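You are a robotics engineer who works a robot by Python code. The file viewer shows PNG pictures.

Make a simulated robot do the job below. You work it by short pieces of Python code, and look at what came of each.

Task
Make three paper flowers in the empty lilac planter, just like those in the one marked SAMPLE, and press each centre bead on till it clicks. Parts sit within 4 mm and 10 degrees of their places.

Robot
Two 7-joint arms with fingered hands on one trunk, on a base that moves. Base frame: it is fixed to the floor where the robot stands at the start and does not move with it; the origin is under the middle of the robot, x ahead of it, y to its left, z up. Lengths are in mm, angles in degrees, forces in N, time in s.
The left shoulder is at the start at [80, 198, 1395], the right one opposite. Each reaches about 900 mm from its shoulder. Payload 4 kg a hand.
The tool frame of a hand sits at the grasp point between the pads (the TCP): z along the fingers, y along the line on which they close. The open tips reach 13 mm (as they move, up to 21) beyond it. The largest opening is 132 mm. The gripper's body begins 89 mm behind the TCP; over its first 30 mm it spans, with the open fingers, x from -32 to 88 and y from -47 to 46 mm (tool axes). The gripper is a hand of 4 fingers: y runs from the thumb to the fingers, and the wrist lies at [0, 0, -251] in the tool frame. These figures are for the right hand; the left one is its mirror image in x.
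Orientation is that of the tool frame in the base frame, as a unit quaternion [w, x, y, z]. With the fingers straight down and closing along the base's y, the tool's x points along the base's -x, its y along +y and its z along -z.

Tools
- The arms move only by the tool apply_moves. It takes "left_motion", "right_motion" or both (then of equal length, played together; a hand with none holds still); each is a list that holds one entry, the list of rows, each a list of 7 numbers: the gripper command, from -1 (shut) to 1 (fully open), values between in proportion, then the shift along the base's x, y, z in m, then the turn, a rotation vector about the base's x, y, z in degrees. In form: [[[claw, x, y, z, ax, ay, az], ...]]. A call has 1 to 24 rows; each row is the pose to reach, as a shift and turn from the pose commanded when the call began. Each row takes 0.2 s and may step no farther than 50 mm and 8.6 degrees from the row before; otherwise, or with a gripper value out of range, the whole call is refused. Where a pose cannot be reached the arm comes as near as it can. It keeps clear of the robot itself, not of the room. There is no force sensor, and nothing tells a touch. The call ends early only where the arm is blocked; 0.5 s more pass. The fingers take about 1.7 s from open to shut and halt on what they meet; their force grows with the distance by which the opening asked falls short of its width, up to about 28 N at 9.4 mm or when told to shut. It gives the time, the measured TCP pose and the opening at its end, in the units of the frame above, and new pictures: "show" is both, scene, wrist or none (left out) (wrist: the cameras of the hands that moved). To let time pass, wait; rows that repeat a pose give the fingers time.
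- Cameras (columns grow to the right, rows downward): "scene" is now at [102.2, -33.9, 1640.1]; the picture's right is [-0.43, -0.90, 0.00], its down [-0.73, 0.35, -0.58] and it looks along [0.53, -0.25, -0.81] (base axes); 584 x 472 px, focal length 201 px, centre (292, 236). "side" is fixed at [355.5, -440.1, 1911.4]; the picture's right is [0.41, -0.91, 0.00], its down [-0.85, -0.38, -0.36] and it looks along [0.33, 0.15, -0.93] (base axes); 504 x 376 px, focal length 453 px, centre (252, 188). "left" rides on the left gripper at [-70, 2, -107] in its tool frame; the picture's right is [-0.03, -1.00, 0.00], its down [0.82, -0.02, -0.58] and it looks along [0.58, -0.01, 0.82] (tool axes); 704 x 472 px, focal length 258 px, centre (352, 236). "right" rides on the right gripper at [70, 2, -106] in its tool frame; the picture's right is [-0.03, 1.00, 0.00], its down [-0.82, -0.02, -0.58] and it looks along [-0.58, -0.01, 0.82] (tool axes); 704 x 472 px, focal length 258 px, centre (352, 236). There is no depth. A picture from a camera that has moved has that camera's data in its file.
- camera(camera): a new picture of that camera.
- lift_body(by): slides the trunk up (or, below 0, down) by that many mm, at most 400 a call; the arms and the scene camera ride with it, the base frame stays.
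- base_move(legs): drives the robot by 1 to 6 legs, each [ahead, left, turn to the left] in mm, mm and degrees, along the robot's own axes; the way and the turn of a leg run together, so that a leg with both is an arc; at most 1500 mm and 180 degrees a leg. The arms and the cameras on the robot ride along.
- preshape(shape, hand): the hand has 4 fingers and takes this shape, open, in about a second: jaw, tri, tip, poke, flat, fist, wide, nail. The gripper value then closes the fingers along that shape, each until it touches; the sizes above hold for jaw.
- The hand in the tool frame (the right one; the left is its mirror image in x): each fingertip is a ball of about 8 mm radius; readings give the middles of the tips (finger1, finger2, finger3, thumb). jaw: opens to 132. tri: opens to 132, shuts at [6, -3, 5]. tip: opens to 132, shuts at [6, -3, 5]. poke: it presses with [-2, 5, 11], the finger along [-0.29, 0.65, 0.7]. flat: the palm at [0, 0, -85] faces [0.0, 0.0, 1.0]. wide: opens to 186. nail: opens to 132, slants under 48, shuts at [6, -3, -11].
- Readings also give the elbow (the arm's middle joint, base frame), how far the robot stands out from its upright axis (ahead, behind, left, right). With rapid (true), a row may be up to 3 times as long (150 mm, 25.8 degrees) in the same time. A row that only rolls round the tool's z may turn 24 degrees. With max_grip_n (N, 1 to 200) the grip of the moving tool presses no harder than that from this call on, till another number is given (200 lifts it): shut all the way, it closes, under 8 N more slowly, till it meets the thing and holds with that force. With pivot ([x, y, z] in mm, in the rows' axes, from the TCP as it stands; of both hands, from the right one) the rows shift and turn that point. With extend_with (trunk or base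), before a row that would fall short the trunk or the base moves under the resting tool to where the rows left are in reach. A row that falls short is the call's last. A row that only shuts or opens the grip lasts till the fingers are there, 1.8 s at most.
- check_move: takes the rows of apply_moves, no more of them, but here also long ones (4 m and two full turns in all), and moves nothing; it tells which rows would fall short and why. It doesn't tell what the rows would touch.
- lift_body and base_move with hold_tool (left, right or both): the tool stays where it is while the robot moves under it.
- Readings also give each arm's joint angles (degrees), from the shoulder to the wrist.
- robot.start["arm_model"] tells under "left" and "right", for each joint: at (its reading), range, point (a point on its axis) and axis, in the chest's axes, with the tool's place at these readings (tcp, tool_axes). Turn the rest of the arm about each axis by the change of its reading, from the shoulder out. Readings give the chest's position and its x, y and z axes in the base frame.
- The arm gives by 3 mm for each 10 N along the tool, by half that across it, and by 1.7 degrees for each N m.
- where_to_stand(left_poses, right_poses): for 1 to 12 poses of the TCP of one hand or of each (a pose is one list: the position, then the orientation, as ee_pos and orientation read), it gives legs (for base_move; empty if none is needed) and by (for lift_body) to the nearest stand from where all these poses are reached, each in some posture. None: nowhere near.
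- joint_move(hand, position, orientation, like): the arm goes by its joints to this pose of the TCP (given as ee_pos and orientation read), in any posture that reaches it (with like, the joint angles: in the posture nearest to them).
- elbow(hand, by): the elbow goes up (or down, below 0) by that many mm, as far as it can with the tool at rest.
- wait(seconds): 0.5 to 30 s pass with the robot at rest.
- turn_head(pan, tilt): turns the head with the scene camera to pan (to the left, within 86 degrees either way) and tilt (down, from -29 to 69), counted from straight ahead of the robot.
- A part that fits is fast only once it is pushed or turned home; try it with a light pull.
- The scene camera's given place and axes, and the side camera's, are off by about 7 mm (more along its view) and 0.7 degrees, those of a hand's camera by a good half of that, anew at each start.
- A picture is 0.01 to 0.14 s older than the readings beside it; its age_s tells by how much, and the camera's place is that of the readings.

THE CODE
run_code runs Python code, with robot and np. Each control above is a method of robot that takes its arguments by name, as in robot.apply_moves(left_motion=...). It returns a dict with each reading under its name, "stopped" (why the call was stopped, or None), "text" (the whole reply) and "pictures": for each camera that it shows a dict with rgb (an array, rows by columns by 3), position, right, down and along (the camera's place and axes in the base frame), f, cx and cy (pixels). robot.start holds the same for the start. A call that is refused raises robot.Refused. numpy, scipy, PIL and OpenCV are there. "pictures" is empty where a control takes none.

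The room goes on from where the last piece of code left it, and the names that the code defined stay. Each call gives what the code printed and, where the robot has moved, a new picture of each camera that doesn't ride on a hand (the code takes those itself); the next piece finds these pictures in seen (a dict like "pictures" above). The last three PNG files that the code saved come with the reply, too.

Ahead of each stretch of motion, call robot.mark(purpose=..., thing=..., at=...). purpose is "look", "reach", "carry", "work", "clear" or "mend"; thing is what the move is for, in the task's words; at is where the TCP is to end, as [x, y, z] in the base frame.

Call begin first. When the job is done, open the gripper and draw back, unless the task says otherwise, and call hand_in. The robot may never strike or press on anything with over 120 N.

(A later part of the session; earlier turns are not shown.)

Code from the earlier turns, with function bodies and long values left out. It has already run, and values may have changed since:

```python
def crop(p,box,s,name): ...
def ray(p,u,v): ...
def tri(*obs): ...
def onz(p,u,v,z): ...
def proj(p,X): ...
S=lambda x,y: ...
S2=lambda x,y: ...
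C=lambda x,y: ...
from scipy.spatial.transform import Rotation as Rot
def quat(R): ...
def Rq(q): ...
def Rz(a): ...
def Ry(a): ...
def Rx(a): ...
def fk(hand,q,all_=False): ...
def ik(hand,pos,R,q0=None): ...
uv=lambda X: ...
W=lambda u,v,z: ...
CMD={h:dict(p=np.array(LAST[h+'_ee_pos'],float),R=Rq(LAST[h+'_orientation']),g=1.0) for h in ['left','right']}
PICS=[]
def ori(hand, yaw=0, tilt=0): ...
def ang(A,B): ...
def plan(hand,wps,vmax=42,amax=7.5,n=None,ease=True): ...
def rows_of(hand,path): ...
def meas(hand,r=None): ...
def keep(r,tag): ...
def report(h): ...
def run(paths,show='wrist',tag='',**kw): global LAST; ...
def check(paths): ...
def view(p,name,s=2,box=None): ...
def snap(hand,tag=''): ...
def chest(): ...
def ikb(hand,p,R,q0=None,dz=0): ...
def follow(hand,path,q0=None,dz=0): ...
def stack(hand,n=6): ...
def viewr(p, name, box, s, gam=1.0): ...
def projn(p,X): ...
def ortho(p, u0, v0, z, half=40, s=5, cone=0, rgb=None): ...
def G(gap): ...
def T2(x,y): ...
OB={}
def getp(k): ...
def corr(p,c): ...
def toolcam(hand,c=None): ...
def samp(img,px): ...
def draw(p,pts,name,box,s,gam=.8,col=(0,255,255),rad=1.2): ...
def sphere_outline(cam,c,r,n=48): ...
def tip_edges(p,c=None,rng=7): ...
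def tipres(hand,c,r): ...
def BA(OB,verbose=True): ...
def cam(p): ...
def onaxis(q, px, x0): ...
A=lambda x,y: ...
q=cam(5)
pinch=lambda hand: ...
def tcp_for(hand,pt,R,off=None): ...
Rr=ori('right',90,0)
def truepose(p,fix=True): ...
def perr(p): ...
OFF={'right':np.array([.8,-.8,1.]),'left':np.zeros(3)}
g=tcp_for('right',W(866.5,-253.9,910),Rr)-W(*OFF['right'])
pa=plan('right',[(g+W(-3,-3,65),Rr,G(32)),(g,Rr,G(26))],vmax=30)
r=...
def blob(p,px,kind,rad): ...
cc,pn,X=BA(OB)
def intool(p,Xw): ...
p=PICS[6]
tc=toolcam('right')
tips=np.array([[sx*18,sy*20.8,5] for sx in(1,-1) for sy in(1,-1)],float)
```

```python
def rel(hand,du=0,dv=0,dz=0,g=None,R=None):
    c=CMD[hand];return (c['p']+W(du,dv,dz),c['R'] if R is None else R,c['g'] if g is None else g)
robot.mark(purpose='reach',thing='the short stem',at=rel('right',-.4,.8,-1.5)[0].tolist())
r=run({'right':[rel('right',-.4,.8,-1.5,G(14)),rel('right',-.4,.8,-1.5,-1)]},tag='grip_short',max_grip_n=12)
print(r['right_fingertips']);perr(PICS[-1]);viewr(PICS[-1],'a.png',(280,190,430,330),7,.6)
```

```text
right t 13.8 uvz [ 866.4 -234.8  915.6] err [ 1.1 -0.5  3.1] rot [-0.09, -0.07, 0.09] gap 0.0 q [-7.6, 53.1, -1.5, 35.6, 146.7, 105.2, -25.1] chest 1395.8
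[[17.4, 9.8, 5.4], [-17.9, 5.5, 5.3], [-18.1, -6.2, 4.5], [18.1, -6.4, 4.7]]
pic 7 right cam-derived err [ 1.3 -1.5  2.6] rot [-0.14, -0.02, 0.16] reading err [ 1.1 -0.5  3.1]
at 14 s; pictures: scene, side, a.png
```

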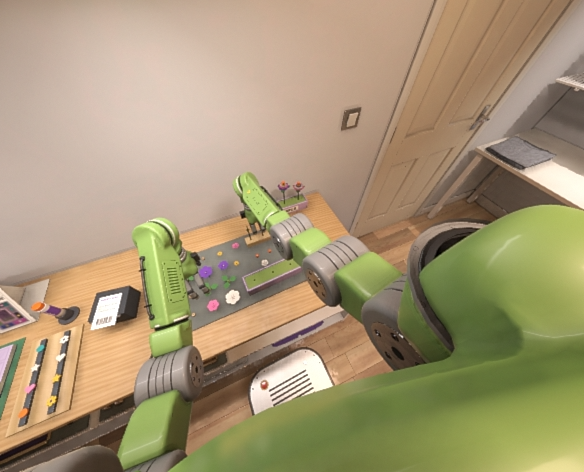

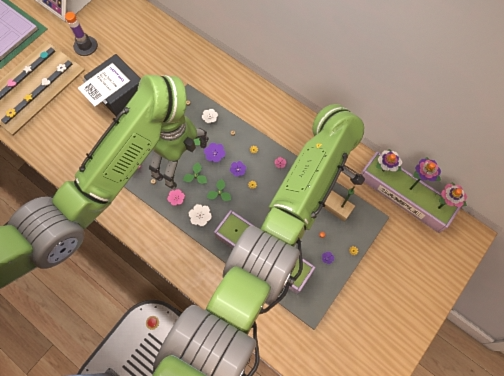

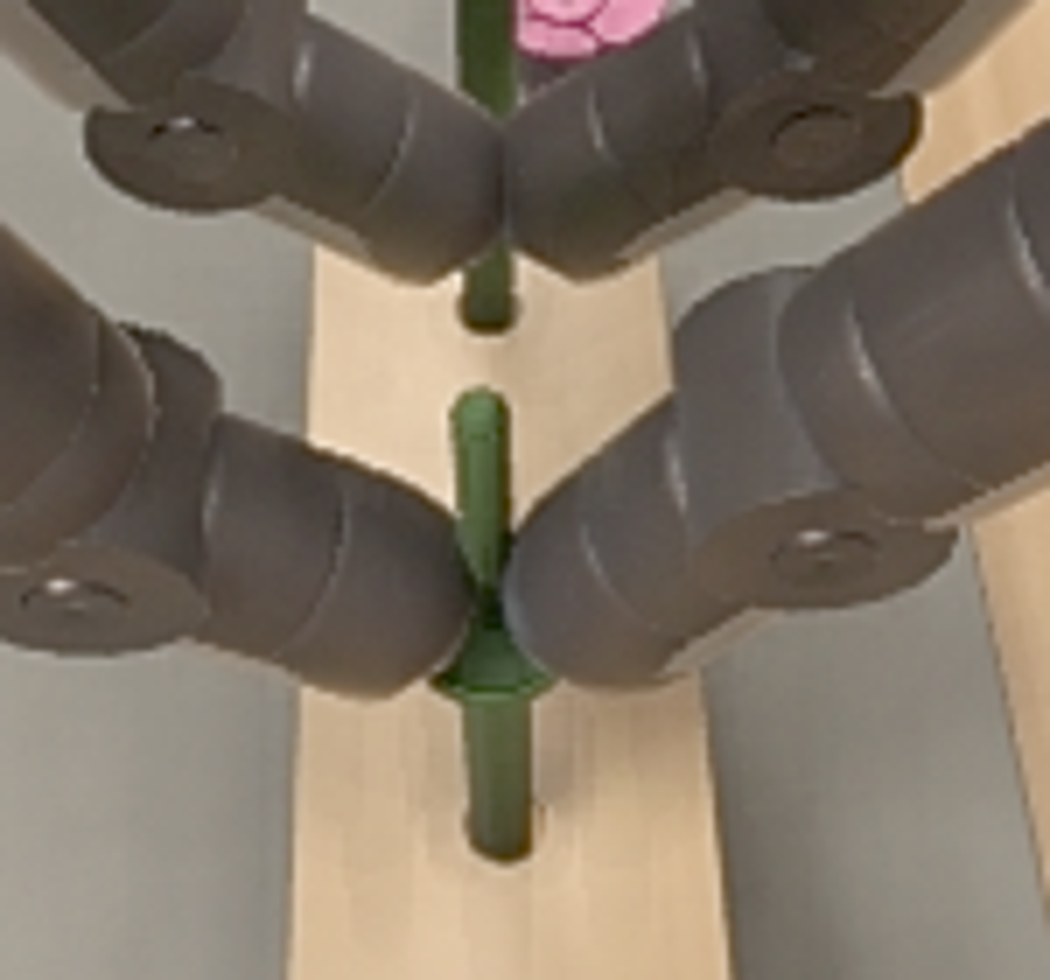

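```python
c=CMD['right'];tg=tcp_for('right',W(656.7,-145.6,971),Rr,np.array([17.5,1.5,5]))-W(1,-1,2)
up=[rel('right',0,0,z) for z in(5,14,26,40)]
save=dict(CMD['right']);CMD['right']=dict(p=up[-1][0],R=Rr,g=-1)
rest=plan('right',[(c['p']+W(-8,0,64),Rr),(c['p']+W(-90,25,74),Rr),(tg,Rr)],vmax=36);CMD['right']=save
pa=up+rest
for p_,R_,g_ in pa: print(uv(p_),end=' ')
r=check({'right':pa})
if 'every row' in r['text']:
    robot.mark(purpose='carry',thing='the short stem',at=tg.tolist())
    r=run({'right':pa},tag='over_h1');perr(PICS[-1]);print(r['right_fingertips']);viewr(PICS[-1],'a.png',(230,180,480,400),5,.7)
    p=snap('left','over_h1');viewr(p,'b.png',(320,60,480,230),7,1)
```

```text
[ 865.3 -234.3  917.5] [ 865.3 -234.3  926.5] [ 865.3 -234.3  938.5] [ 865.3 -234.3  952.5] [ 859.8 -234.4  973.3] [ 839.1 -231.   981.7] [ 805.1 -220.8  985.4] [ 772.8 -208.1  986.5] [ 745.3 -194.1  986. ] [ 718.5 -177.7  984.5] [ 692.6 -158.8  981.6] [ 667.9 -137.5  976.8] [ 657.2 -127.1  974. ] 13 rows: every row is in reach
right fingertips at the last pose, as now bent (base frame): [[599.0, -288.0, 971.0], [611.0, -254.0, 971.0], [622.0, -257.0, 971.0], [615.0, -292.0, 971.0]]
right t 17.0 uvz [ 655.6 -127.5  976.8] err [-1.6 -0.4  2.8] rot [-0.09, -0.07, 0.09] gap 0.0 q [-26.6, -1.1, 41.1, 76.8, 110.4, 158.7, -42.4] chest 1396.9
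pic 8 right cam-derived err [-1.8  0.7  3. ] rot [-0.07, -0.03, 0.03] reading err [-1.6 -0.4  2.8]
[[18.3, 8.5, 5.1], [-18.0, 5.1, 4.0], [-18.2, -5.9, 4.3], [18.5, -4.6, 4.6]]
at 17 s; pictures: scene, side, a.png, b.png
```

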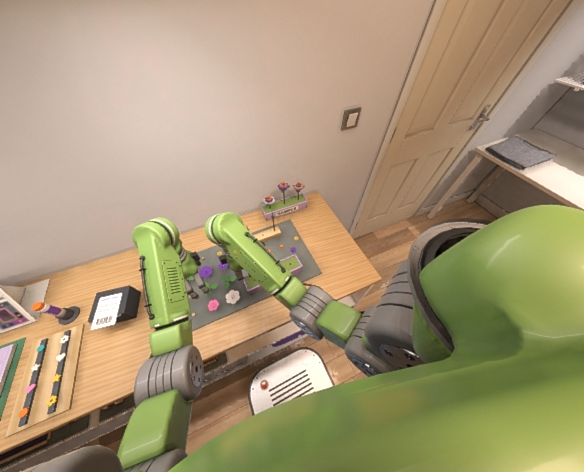

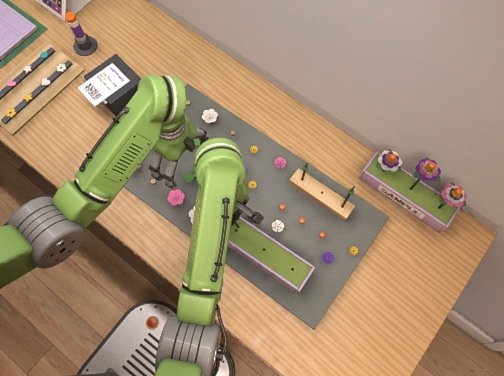

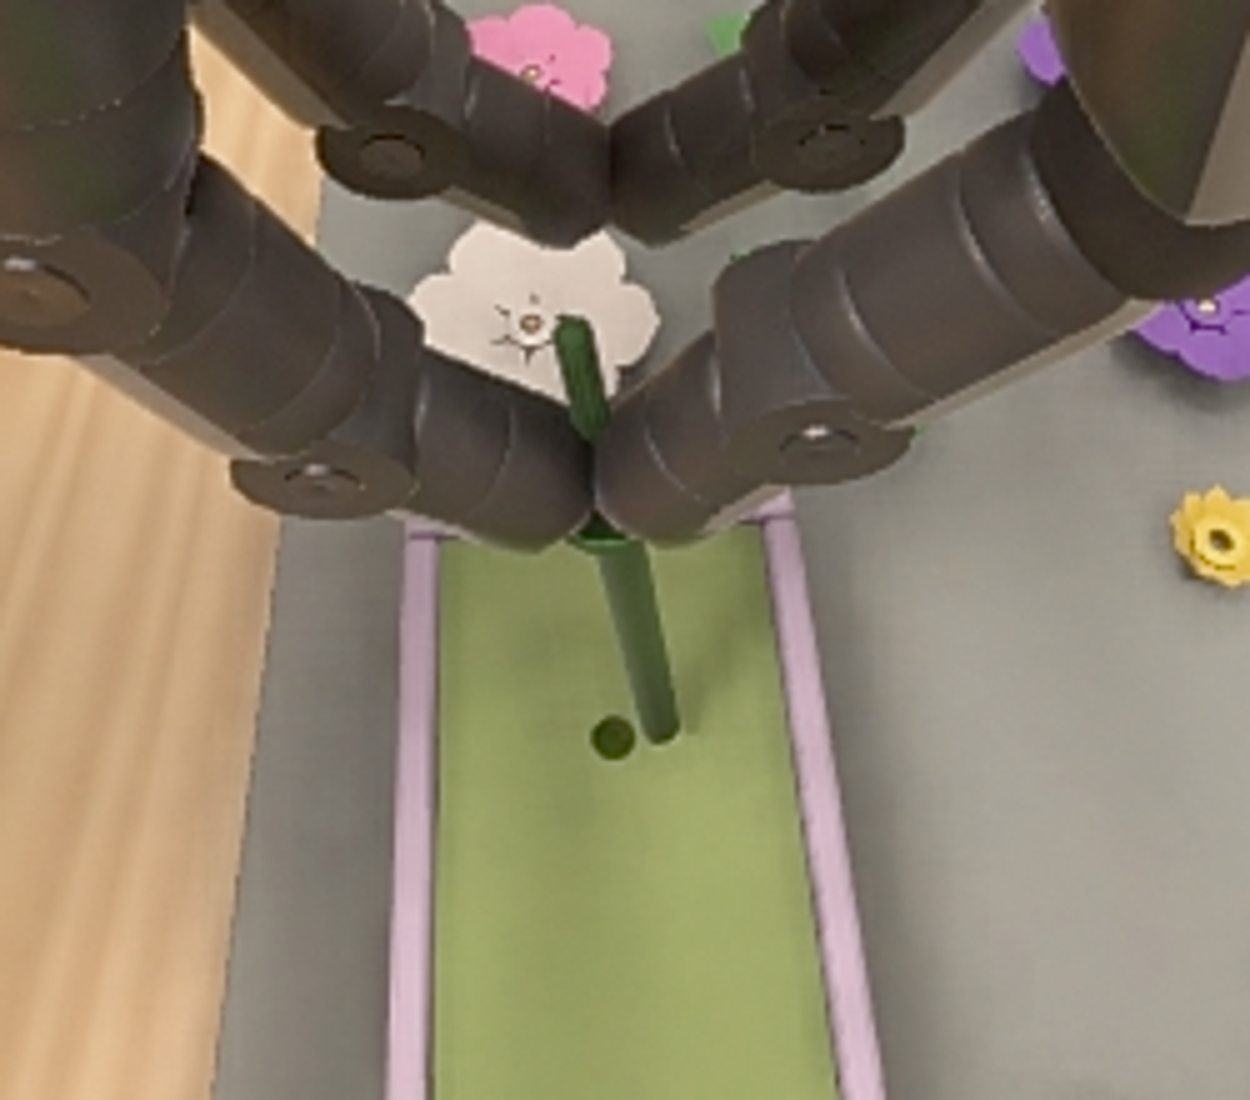

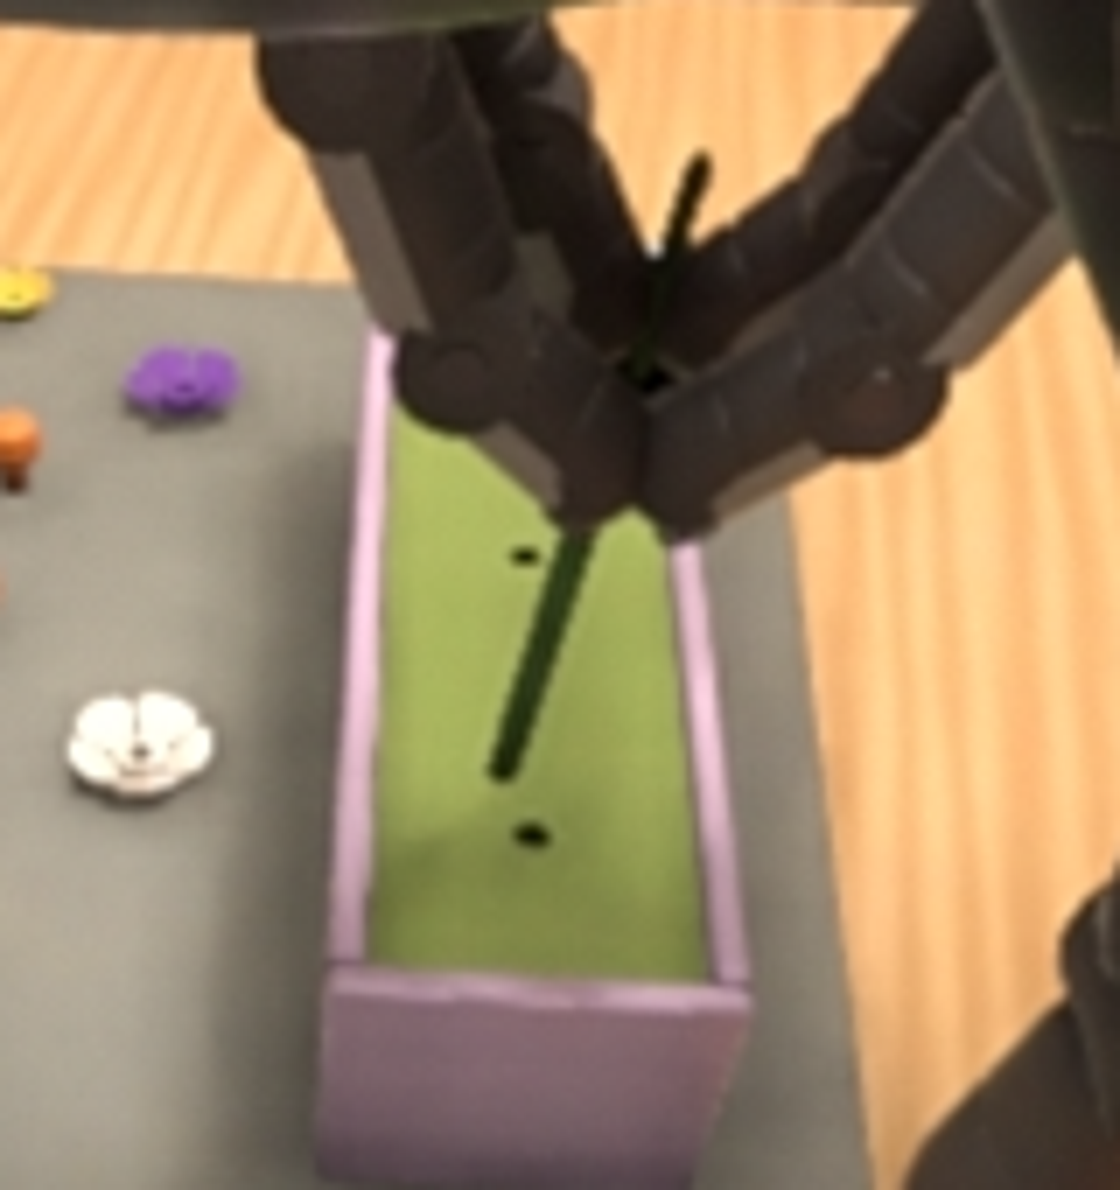

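```python
def B(box,s): return lambda x,y:(704-(box[0]+x/s),472-(box[1]+y/s))
a=B((230,180),5);b=B((320,60),7)
pr,pl=PICS[8],PICS[9]
print(proj(cam(pr),X['h1'])-blob(pr,a(613,738),'dark',5),proj(cam(pl),X['h1'])-blob(pl,b(532,834),'dark',4))
bot,e1=tri((cam(pr),*a(661,728)),(cam(pl),*b(502,772)));top,e2=tri((cam(pr),*a(572,327)),(cam(pl),*b(702,157)))
hole,e3=tri((cam(pr),*blob(pr,a(613,738),'dark',5)),(cam(pl),*blob(pl,b(532,834),'dark',4)))
print(uv(bot),e1,uv(top),e2,uv(hole),e3,np.linalg.norm(top-bot),intool(pr,bot),intool(pr,top))
d=(top-bot)/np.linalg.norm(top-bot);print('lean',np.degrees(uv(d)[:2]))
viewr(snap('right','over_h1b'),'a.png',(320,230,390,340),10,.5)
print(r['text'])
```

```text
[-1.5  0. ] [0.3 0.8]
[ 662.8 -147.2  888.2] [0.1, 0.1] [ 651.2 -139.3  989.7] [0.1, 0.1] [ 655.9 -145.3  876.1] [0.4, 0.4] 102.48928215047597 [20.6 -7.3 88.8] [ 12.9   4.2 -12.7]
lean [-6.5  4.4]
time_s: 17.0
left_ee_pos: [678.8, -125.2, 989.5]
left_orientation: [0.002, -0.654, 0.757, 0.002]
left_finger_gap: 98.2
left_shape: jaw
left_fingertips: [[-17.5, 57.6, 5.1], [18.0, 57.9, 4.8], [18.3, -57.4, 4.1], [-18.5, -57.9, 4.6]]
left_joint angles: [-7.1, -10.0, 59.8, 64.3, 116.5, 151.7, -52.0]
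left_elbow: [399.9, -26.6, 1150.2]
right_ee_pos: [610.1, -271.7, 976.8]
right_orientation: [0.0, -0.623, 0.782, -0.001]
right_finger_gap: 0.0
right_shape: tip
right_fingertips: [[18.3, 8.5, 5.1], [-18.0, 5.1, 4.0], [-18.2, -5.9, 4.3], [18.5, -4.6, 4.6]]
right_joint angles: [-26.6, -1.1, 41.1, 76.8, 110.4, 158.7, -42.4]
right_elbow: [330.0, -341.4, 1124.5]
right joints allow a turn about the tool's z of: [220.0, -150.0]
trunk travel left (down, up): [-806.0, 34.0]
robot x, y, heading: [163.4, -162.5, -12.3]
stands out: [571.0, 275.0, 275.0, 288.0]
chest position: [167.6, -162.5, 1396.9]
chest axes: [[0.9762, -0.217, -0.0023], [0.217, 0.9762, -0.0003], [0.0023, -0.0002, 1.0]]
head pan, tilt: [-25.2, 54.2]
at 17 s; pictures: a.png
```

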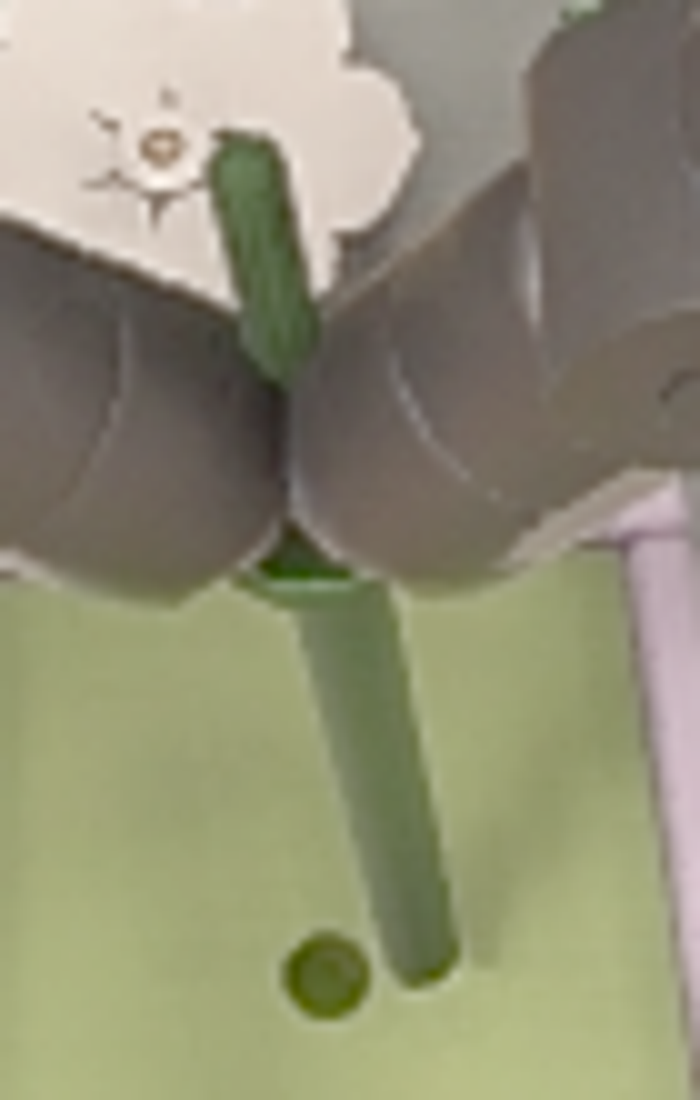

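```python
print(np.abs(PICS[10]['rgb'].astype(float)-PICS[8]['rgb'].astype(float))[130:240,315:385].mean())
Z=np.array([0,0,1.])
def align(d):
    ax=np.cross(d,Z);s=np.linalg.norm(ax);return Rot.from_rotvec(ax/s*np.arcsin(s)).as_matrix() if s>1e-9 else np.eye(3)
def place_pose(p,pt,target,Rfix=np.eye(3)):
    # command pose that takes the held point pt (seen in picture p) to target, turned by Rfix
    tp,R=truepose(p);return p['cp']+(target+Rfix@(tp-pt)-tp),Rfix@p['cR']
pos,Rn=place_pose(pr,bot,hole+W(0,0,5),align(d))
pa=plan('right',[(pos,Rn)],n=3)
robot.mark(purpose='carry',thing='the short stem',at=pos.tolist())
r=run({'right':pa},tag='over_h1c');perr(PICS[-1]);print(r['right_fingertips']);pr=PICS[-1]
pl=snap('left','over_h1c')
viewr(pr,'a.png',(315,230,395,350),9,.6);viewr(pl,'b.png',(365,60,445,200),8,.8)
```

```text
0.8607792207792208
right t 18.1 uvz [ 661.8 -132.2  971.9] err [ 1.3 -0.   3.4] rot [0.14, -0.08, -0.03] gap 0.0 q [-21.5, 1.2, 42.6, 69.2, 117.3, 159.4, -45.0] chest 1399.0
pic 11 right cam-derived err [ 0.8 -0.9  3.1] rot [0.17, -0.1, 0.14] reading err [ 1.3 -0.   3.4]
[[18.3, 8.5, 5.1], [-18.0, 5.1, 4.0], [-18.2, -5.9, 4.3], [18.5, -4.6, 4.6]]
at 18 s; pictures: scene, side, a.png, b.png
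```

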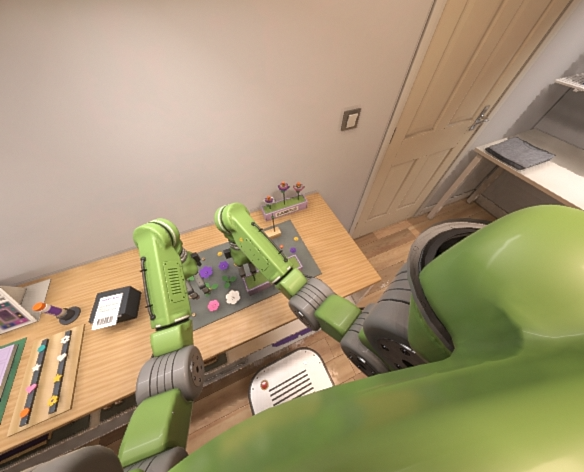

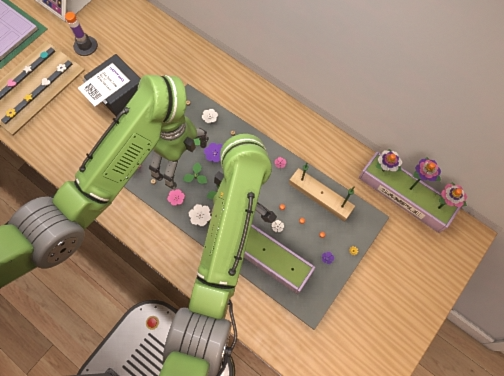

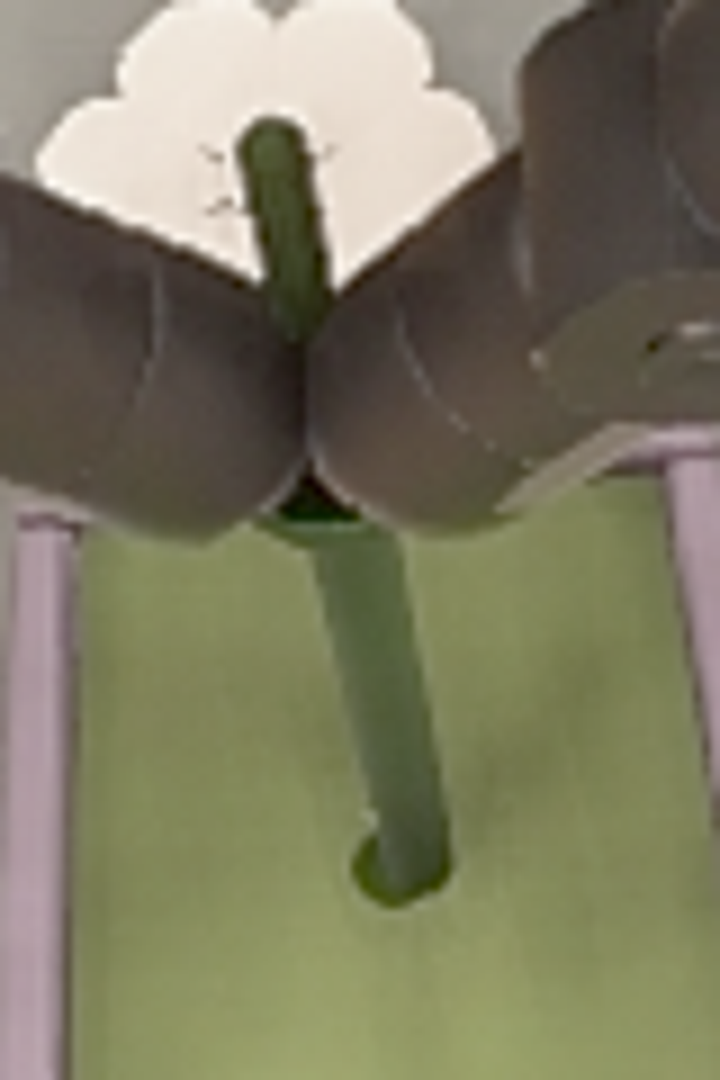

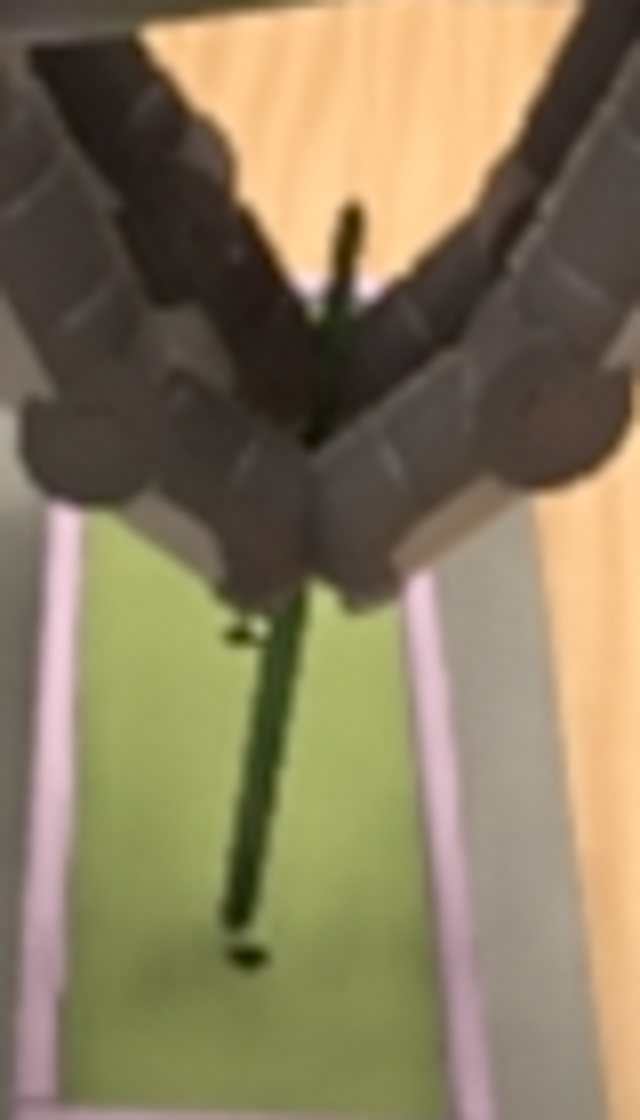

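```python
a=B((315,230),9);b=B((365,60),8)
bot,e1=tri((cam(pr),*a(415,868)),(cam(pl),*b(237,921)));top,e2=tri((cam(pr),*a(270,140)),(cam(pl),*b(351,205)))
hole,e3=tri((cam(pr),*a(395,868)),(cam(pl),*b(246,957)))
print(uv(bot),e1,uv(top),e2,uv(hole),e3,np.linalg.norm(top-bot),'offset',uv(bot-hole))
d=(top-bot)/np.linalg.norm(top-bot);print('lean',np.degrees(uv(d)[:2]))
```

```text
[ 658.2 -147.2  881.4] [0.5, 0.5] [ 659.1 -147.   983.5] [0.2, 0.2] [ 656.1 -145.2  876.3] [0.5, 0.5] 102.11937154039347 offset [ 2.1 -2.   5.2]
lean [0.5 0.1]
at 18 s; pictures: none, as the robot has not moved
```

```python
w=rel('right',-2.0,1.9,-2.5)
robot.mark(purpose='carry',thing='the short stem',at=w[0].tolist())
r=run({'right':[w]},tag='over_h1d');perr(PICS[-1]);pr=PICS[-1]
pl=snap('left','over_h1d')
viewr(pr,'a.png',(335,300,385,345),18,.6);viewr(pl,'b.png',(375,155,420,195),18,.8)
```

```text
right t 18.7 uvz [ 659.4 -132.1  967.8] err [ 0.9 -1.8  1.8] rot [0.22, -0.18, 0.12] gap 0.0 q [-21.8, 1.2, 41.5, 70.1, 118.0, 158.7, -44.1] chest 1399.0
pic 13 right cam-derived err [ 0.4 -1.2  2.4] rot [0.19, -0.19, 0.14] reading err [ 0.9 -1.8  1.8]
at 19 s; pictures: scene, side, a.png, b.png
```

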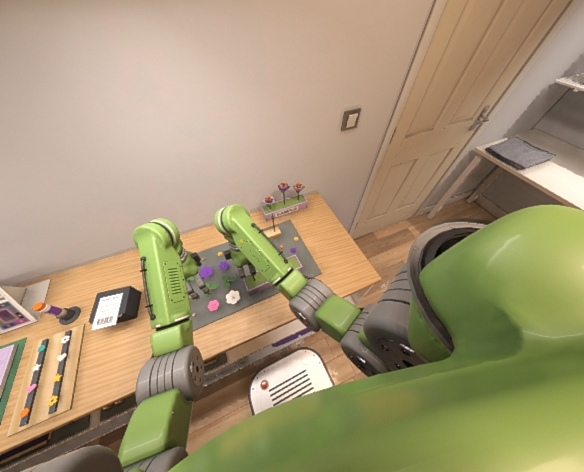

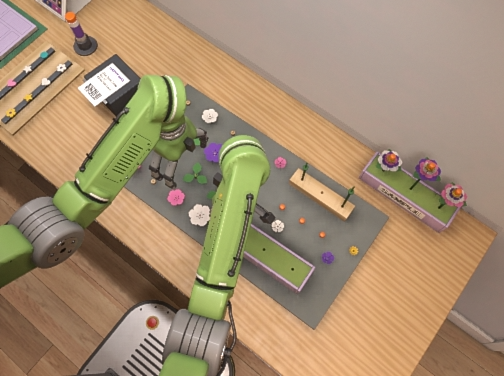

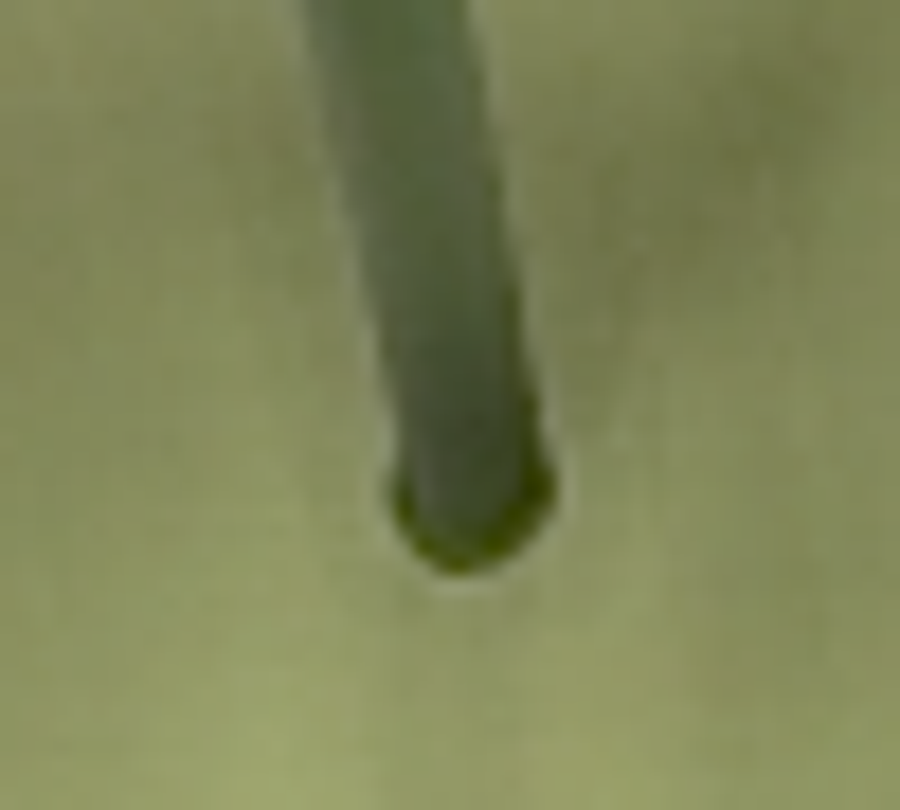

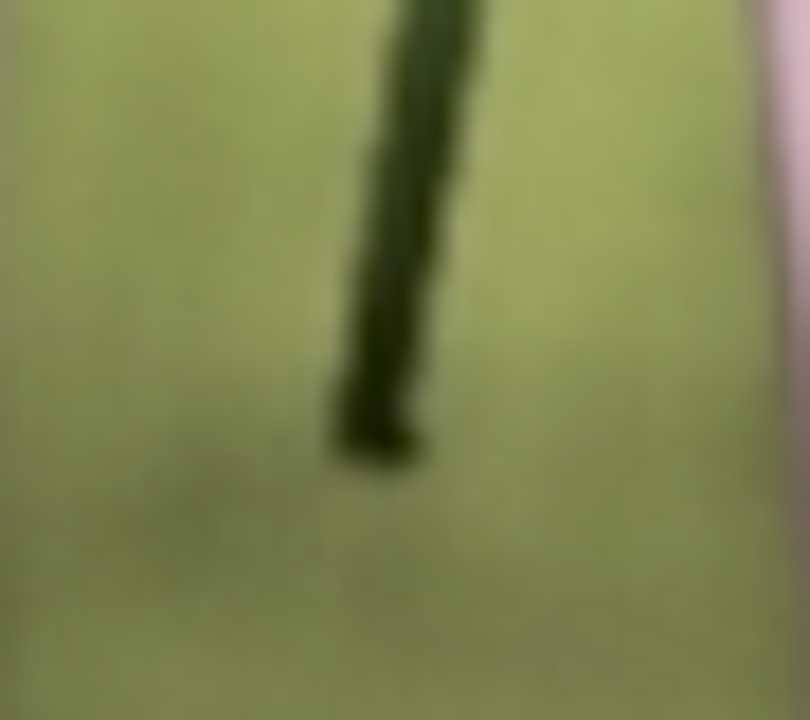

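```python
pa=[rel('right',-.1,.4,z) for z in(-2.5,-5,-8,-11)]
robot.mark(purpose='carry',thing='the short stem',at=pa[-1][0].tolist())
r=run({'right':pa},tag='in_h1');perr(PICS[-1]);pr=PICS[-1];print(r['right_fingertips'])
pl=snap('left','in_h1')
viewr(pr,'a.png',(315,230,395,350),9,.6);viewr(pl,'b.png',(365,60,445,200),8,.8)
```

```text
right t 19.8 uvz [ 659.4 -131.3  957.1] err [ 1.1 -1.4  2.1] rot [0.13, -0.25, 0.12] gap 0.0 q [-21.9, 2.4, 37.9, 71.7, 120.4, 155.9, -41.6] chest 1399.0
pic 15 right cam-derived err [ 0.7 -1.5  2.1] rot [0.09, -0.2, 0.08] reading err [ 1.1 -1.4  2.1]
[[18.3, 8.5, 5.1], [-18.0, 5.1, 4.0], [-18.2, -5.9, 4.3], [18.5, -4.6, 4.6]]
at 20 s; pictures: scene, side, a.png, b.png
```

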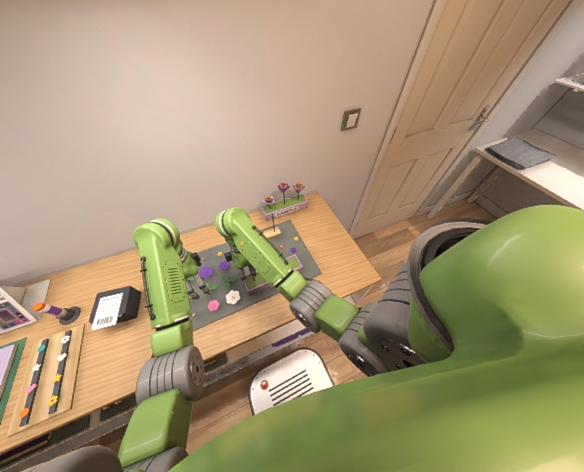

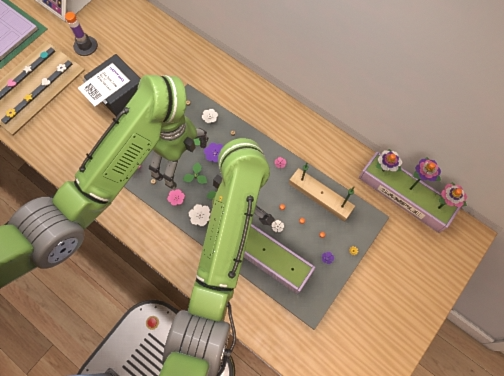

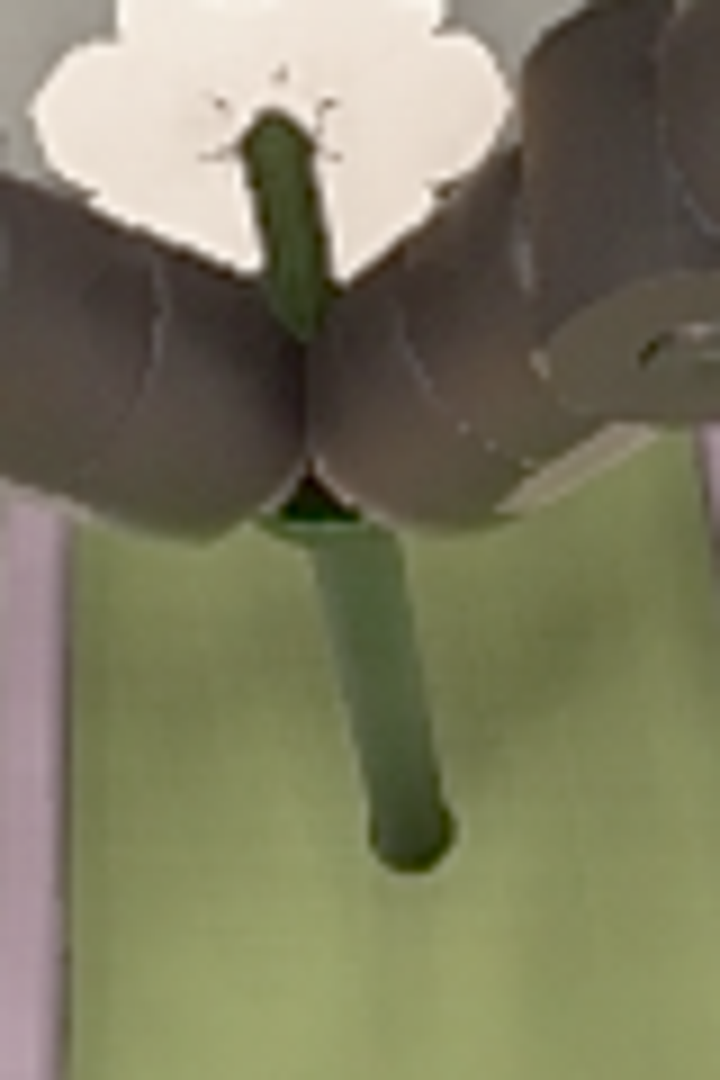

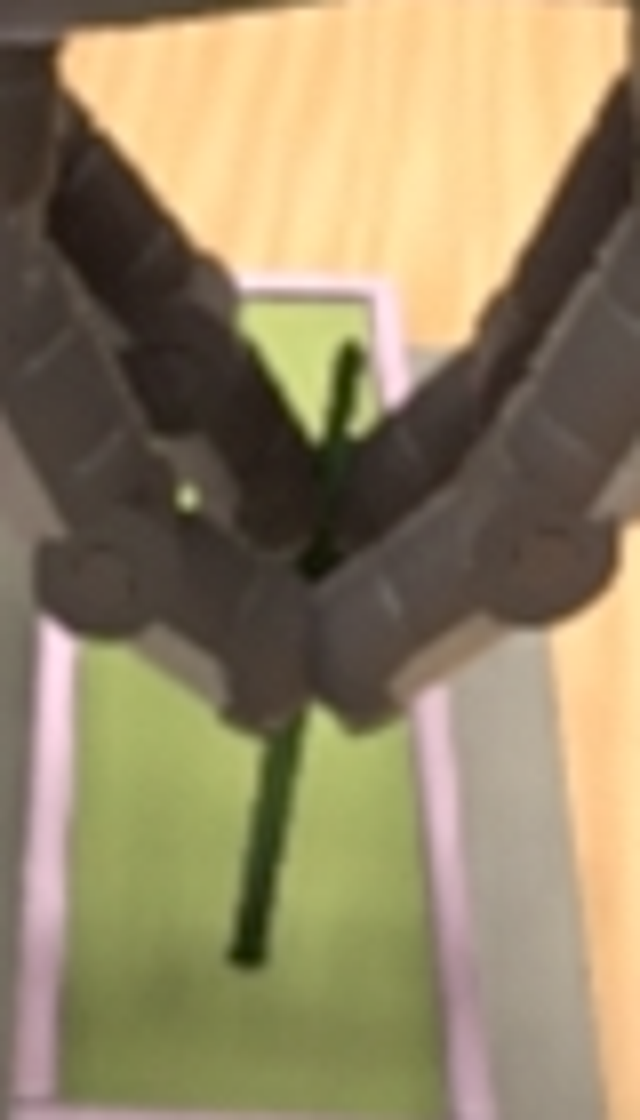

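```python
pa=[rel('right',-.3,0,z) for z in(-6,-12,-17,-20.5,-22.5)]
robot.mark(purpose='carry',thing='the short stem',at=pa[-1][0].tolist())
r=run({'right':pa},tag='home_h1');perr(PICS[-1]);pr=PICS[-1];print(r['right_fingertips'])
pl=snap('left','home_h1')
viewr(pr,'a.png',(315,230,395,350),9,.6);viewr(pl,'b.png',(365,60,445,200),8,.8)
```

```text
right t 21.3 uvz [ 660.7 -132.2  939.5] err [ 2.6 -2.3  7. ] rot [-0.15, -0.45, -0.04] gap 0.0 q [-22.0, 3.6, 33.5, 72.1, 126.2, 148.5, -35.7] chest 1402.6
pic 17 right cam-derived err [ 2.8 -2.3  6.5] rot [-0.18, -0.49, 0.07] reading err [ 2.6 -2.3  7. ]
[[18.3, 3.4, 3.4], [-18.0, 5.1, 4.0], [-18.2, -5.9, 4.3], [18.2, -3.0, 3.9]]
at 21 s; pictures: scene, side, a.png, b.png
```

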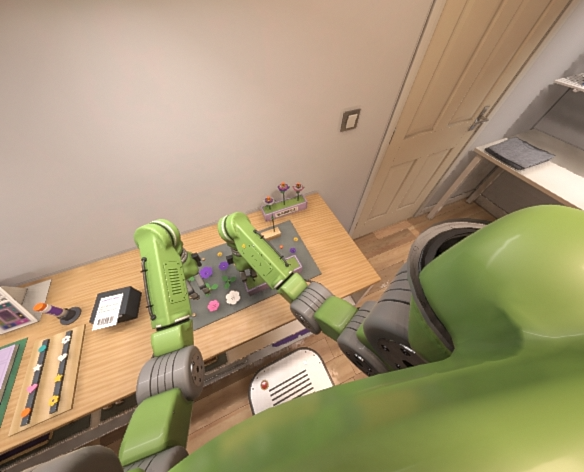

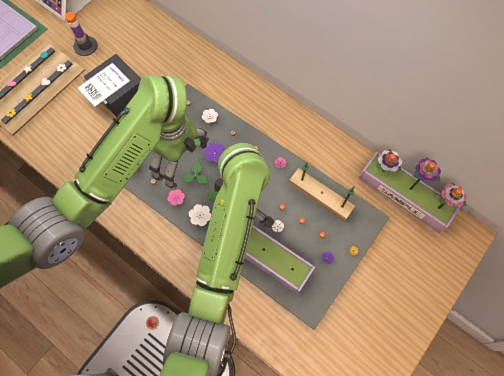

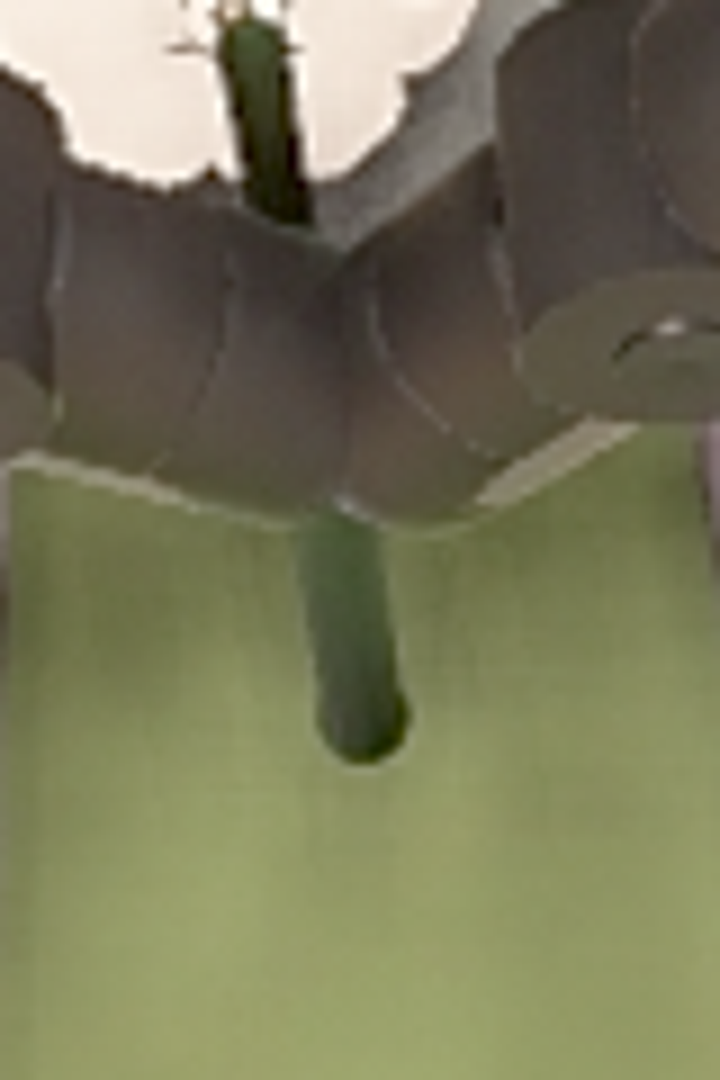

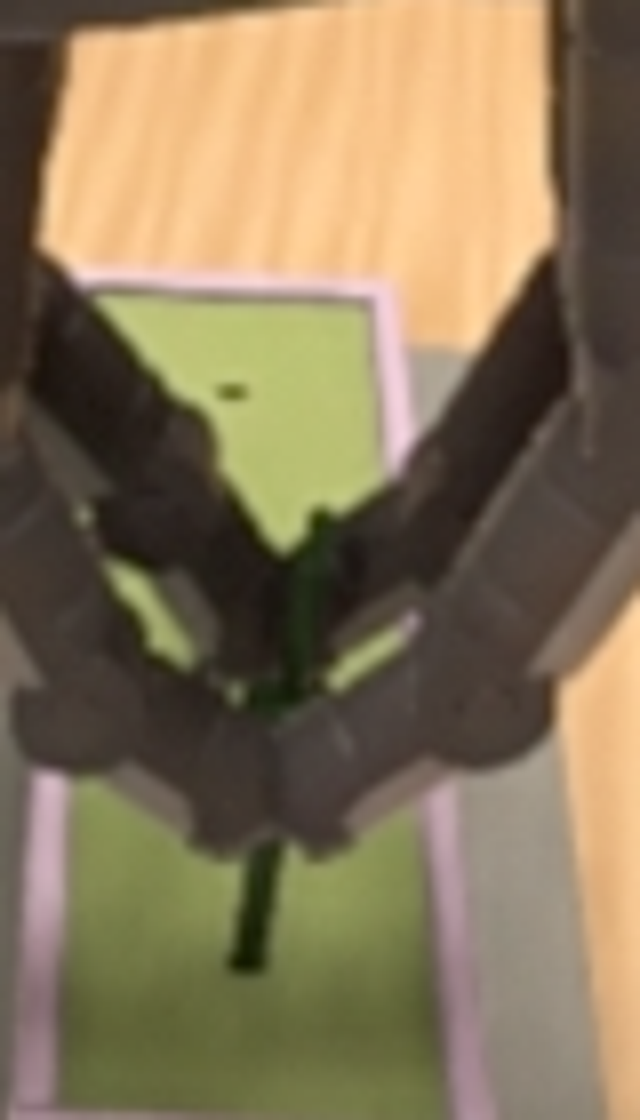

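```python
a=B((315,230),9);b=B((365,60),8)
top,e2=tri((cam(pr),*a(252,36)),(cam(pl),*b(322,516)))
hole,e3=tri((cam(pr),*a(363,722)),(cam(pl),*b(246,962)))
print(uv(top),e2,uv(hole),e3,uv(top-hole),intool(pr,top),intool(pr,hole));perr(pl)
viewr(pr,'a.png',(290,180,420,330),8,.5);viewr(pl,'b.png',(370,105,435,190),14,.5)
print(r['text'])
```

```text
[ 657.5 -139.9  951.9] [0.0, 0.0] [ 656.3 -145.2  876.1] [0.3, 0.3] [ 1.2  5.4 75.8] [  6.7   4.7 -13. ] [17.7 -2.  62. ]
pic 18 left cam-derived err [-0.9  1.2 -0.9] rot [0.33, 0.06, -0.25] reading err [ 0.3 -1.8 -0.2]
time_s: 21.3
left_ee_pos: [679.0, -127.8, 989.8]
left_orientation: [0.002, -0.654, 0.757, 0.002]
left_finger_gap: 98.2
left_shape: jaw
left_fingertips: [[-17.5, 57.6, 5.1], [18.0, 57.9, 4.8], [18.3, -57.4, 4.1], [-18.5, -57.9, 4.6]]
left_joint angles: [-7.0, -8.9, 56.7, 66.3, 116.6, 151.5, -51.9]
left_elbow: [399.8, -27.6, 1152.3]
right_ee_pos: [614.0, -277.4, 939.5]
right_orientation: [-0.003, -0.621, 0.781, 0.065]
right_finger_gap: 0.0
right_shape: tip
right_fingertips: [[18.3, 3.4, 3.4], [-18.0, 5.1, 4.0], [-18.2, -5.9, 4.3], [18.2, -3.0, 3.9]]
right_joint angles: [-22.0, 3.6, 33.5, 72.1, 126.2, 148.5, -35.7]
right_elbow: [338.1, -350.0, 1121.5]
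right joints allow a turn about the tool's z of: [220.0, -150.0]
trunk travel left (down, up): [-809.0, 31.0]
robot x, y, heading: [163.3, -162.5, -12.3]
stands out: [570.0, 275.0, 275.0, 287.0]
chest position: [166.3, -163.7, 1402.6]
chest axes: [[0.9762, -0.2171, -0.0016], [0.2171, 0.9762, 0.0007], [0.0014, -0.001, 1.0]]
head pan, tilt: [-25.2, 54.2]
at 21 s; pictures: a.png, b.png
```

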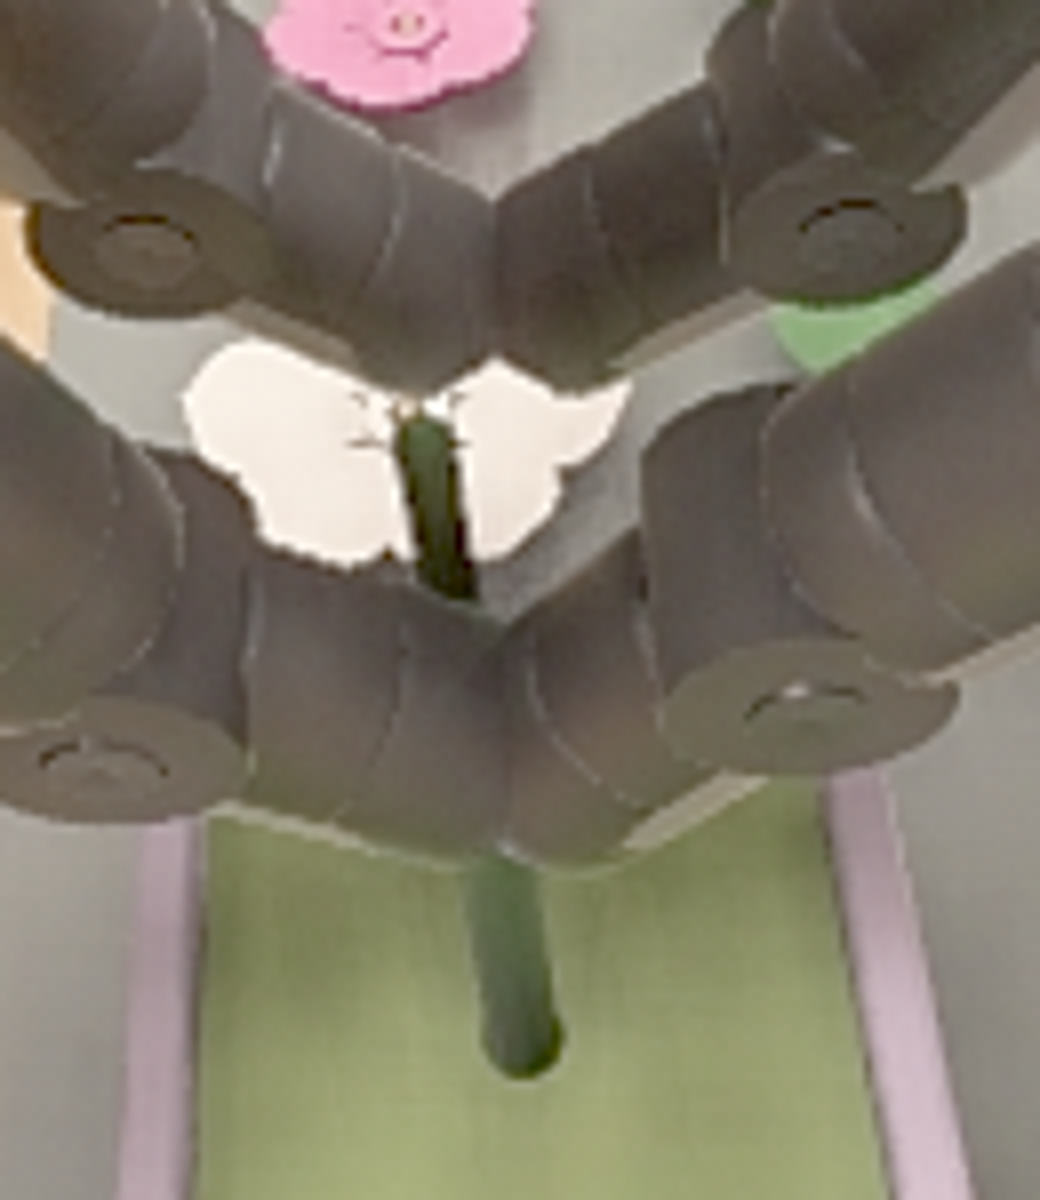

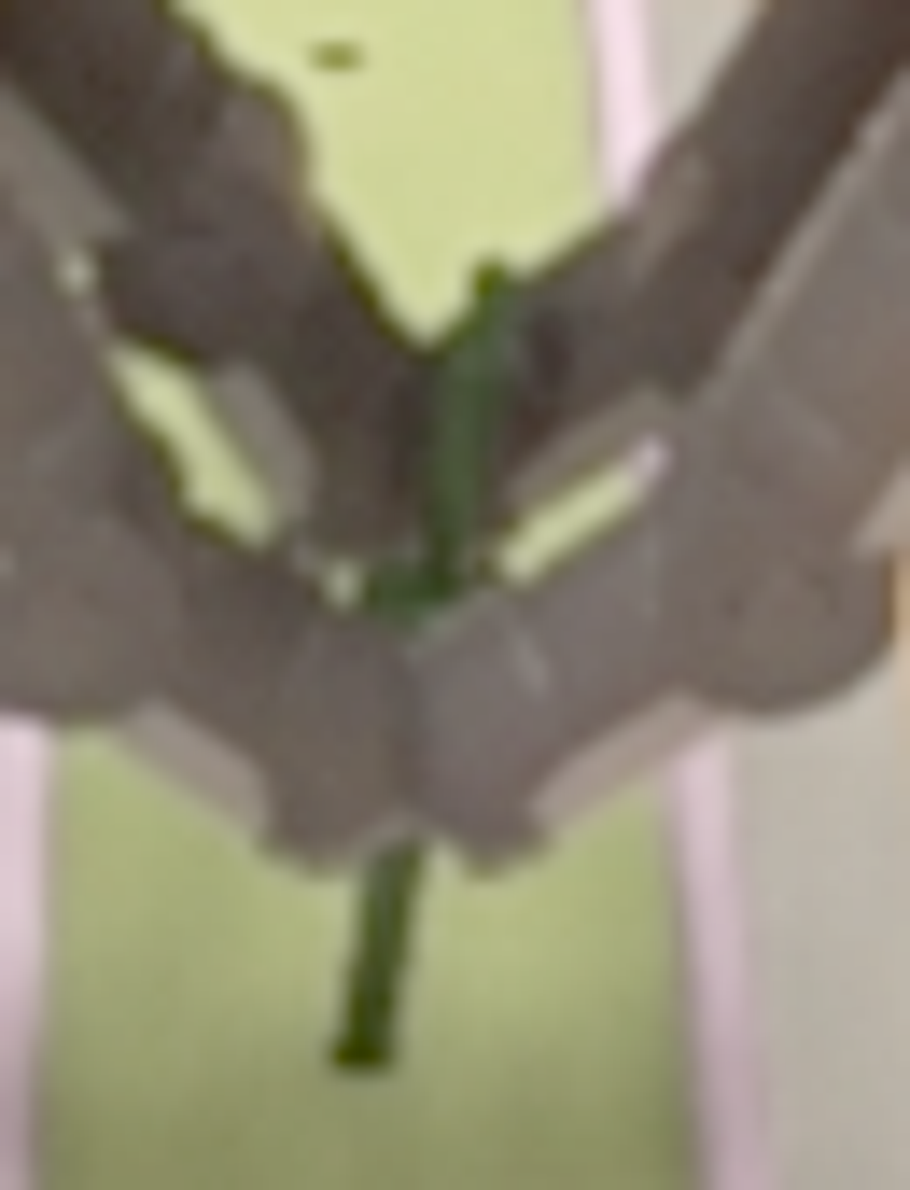

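```python
pa=[rel('right',0,0,3,G(8)),rel('right',0,0,6,G(22)),rel('right',0,0,6,G(28))]
robot.mark(purpose='mend',thing='the short stem',at=pa[-1][0].tolist())
r=run({'right':pa},tag='open_h1');perr(PICS[-1]);pr=PICS[-1];print(r['right_fingertips'])
pl=snap('left','open_h1')
viewr(pr,'a.png',(315,215,395,335),9,.6);viewr(pl,'b.png',(370,105,435,190),14,.6)
```

```text
right t 22.6 uvz [ 659.3 -131.5  941.4] err [ 1.2 -1.6  2.9] rot [0.03, -0.31, -0.04] gap 28.0 q [-21.9, 3.0, 34.4, 72.1, 125.7, 149.6, -36.5] chest 1402.1
pic 19 right cam-derived err [ 0.9 -0.7  4.4] rot [0.13, -0.18, 0.12] reading err [ 1.2 -1.6  2.9]
[[18.1, 22.1, 4.7], [-17.5, 22.7, 5.0], [-18.5, -22.3, 5.1], [18.1, -21.3, 4.7]]
at 23 s; pictures: scene, side, a.png, b.png
```

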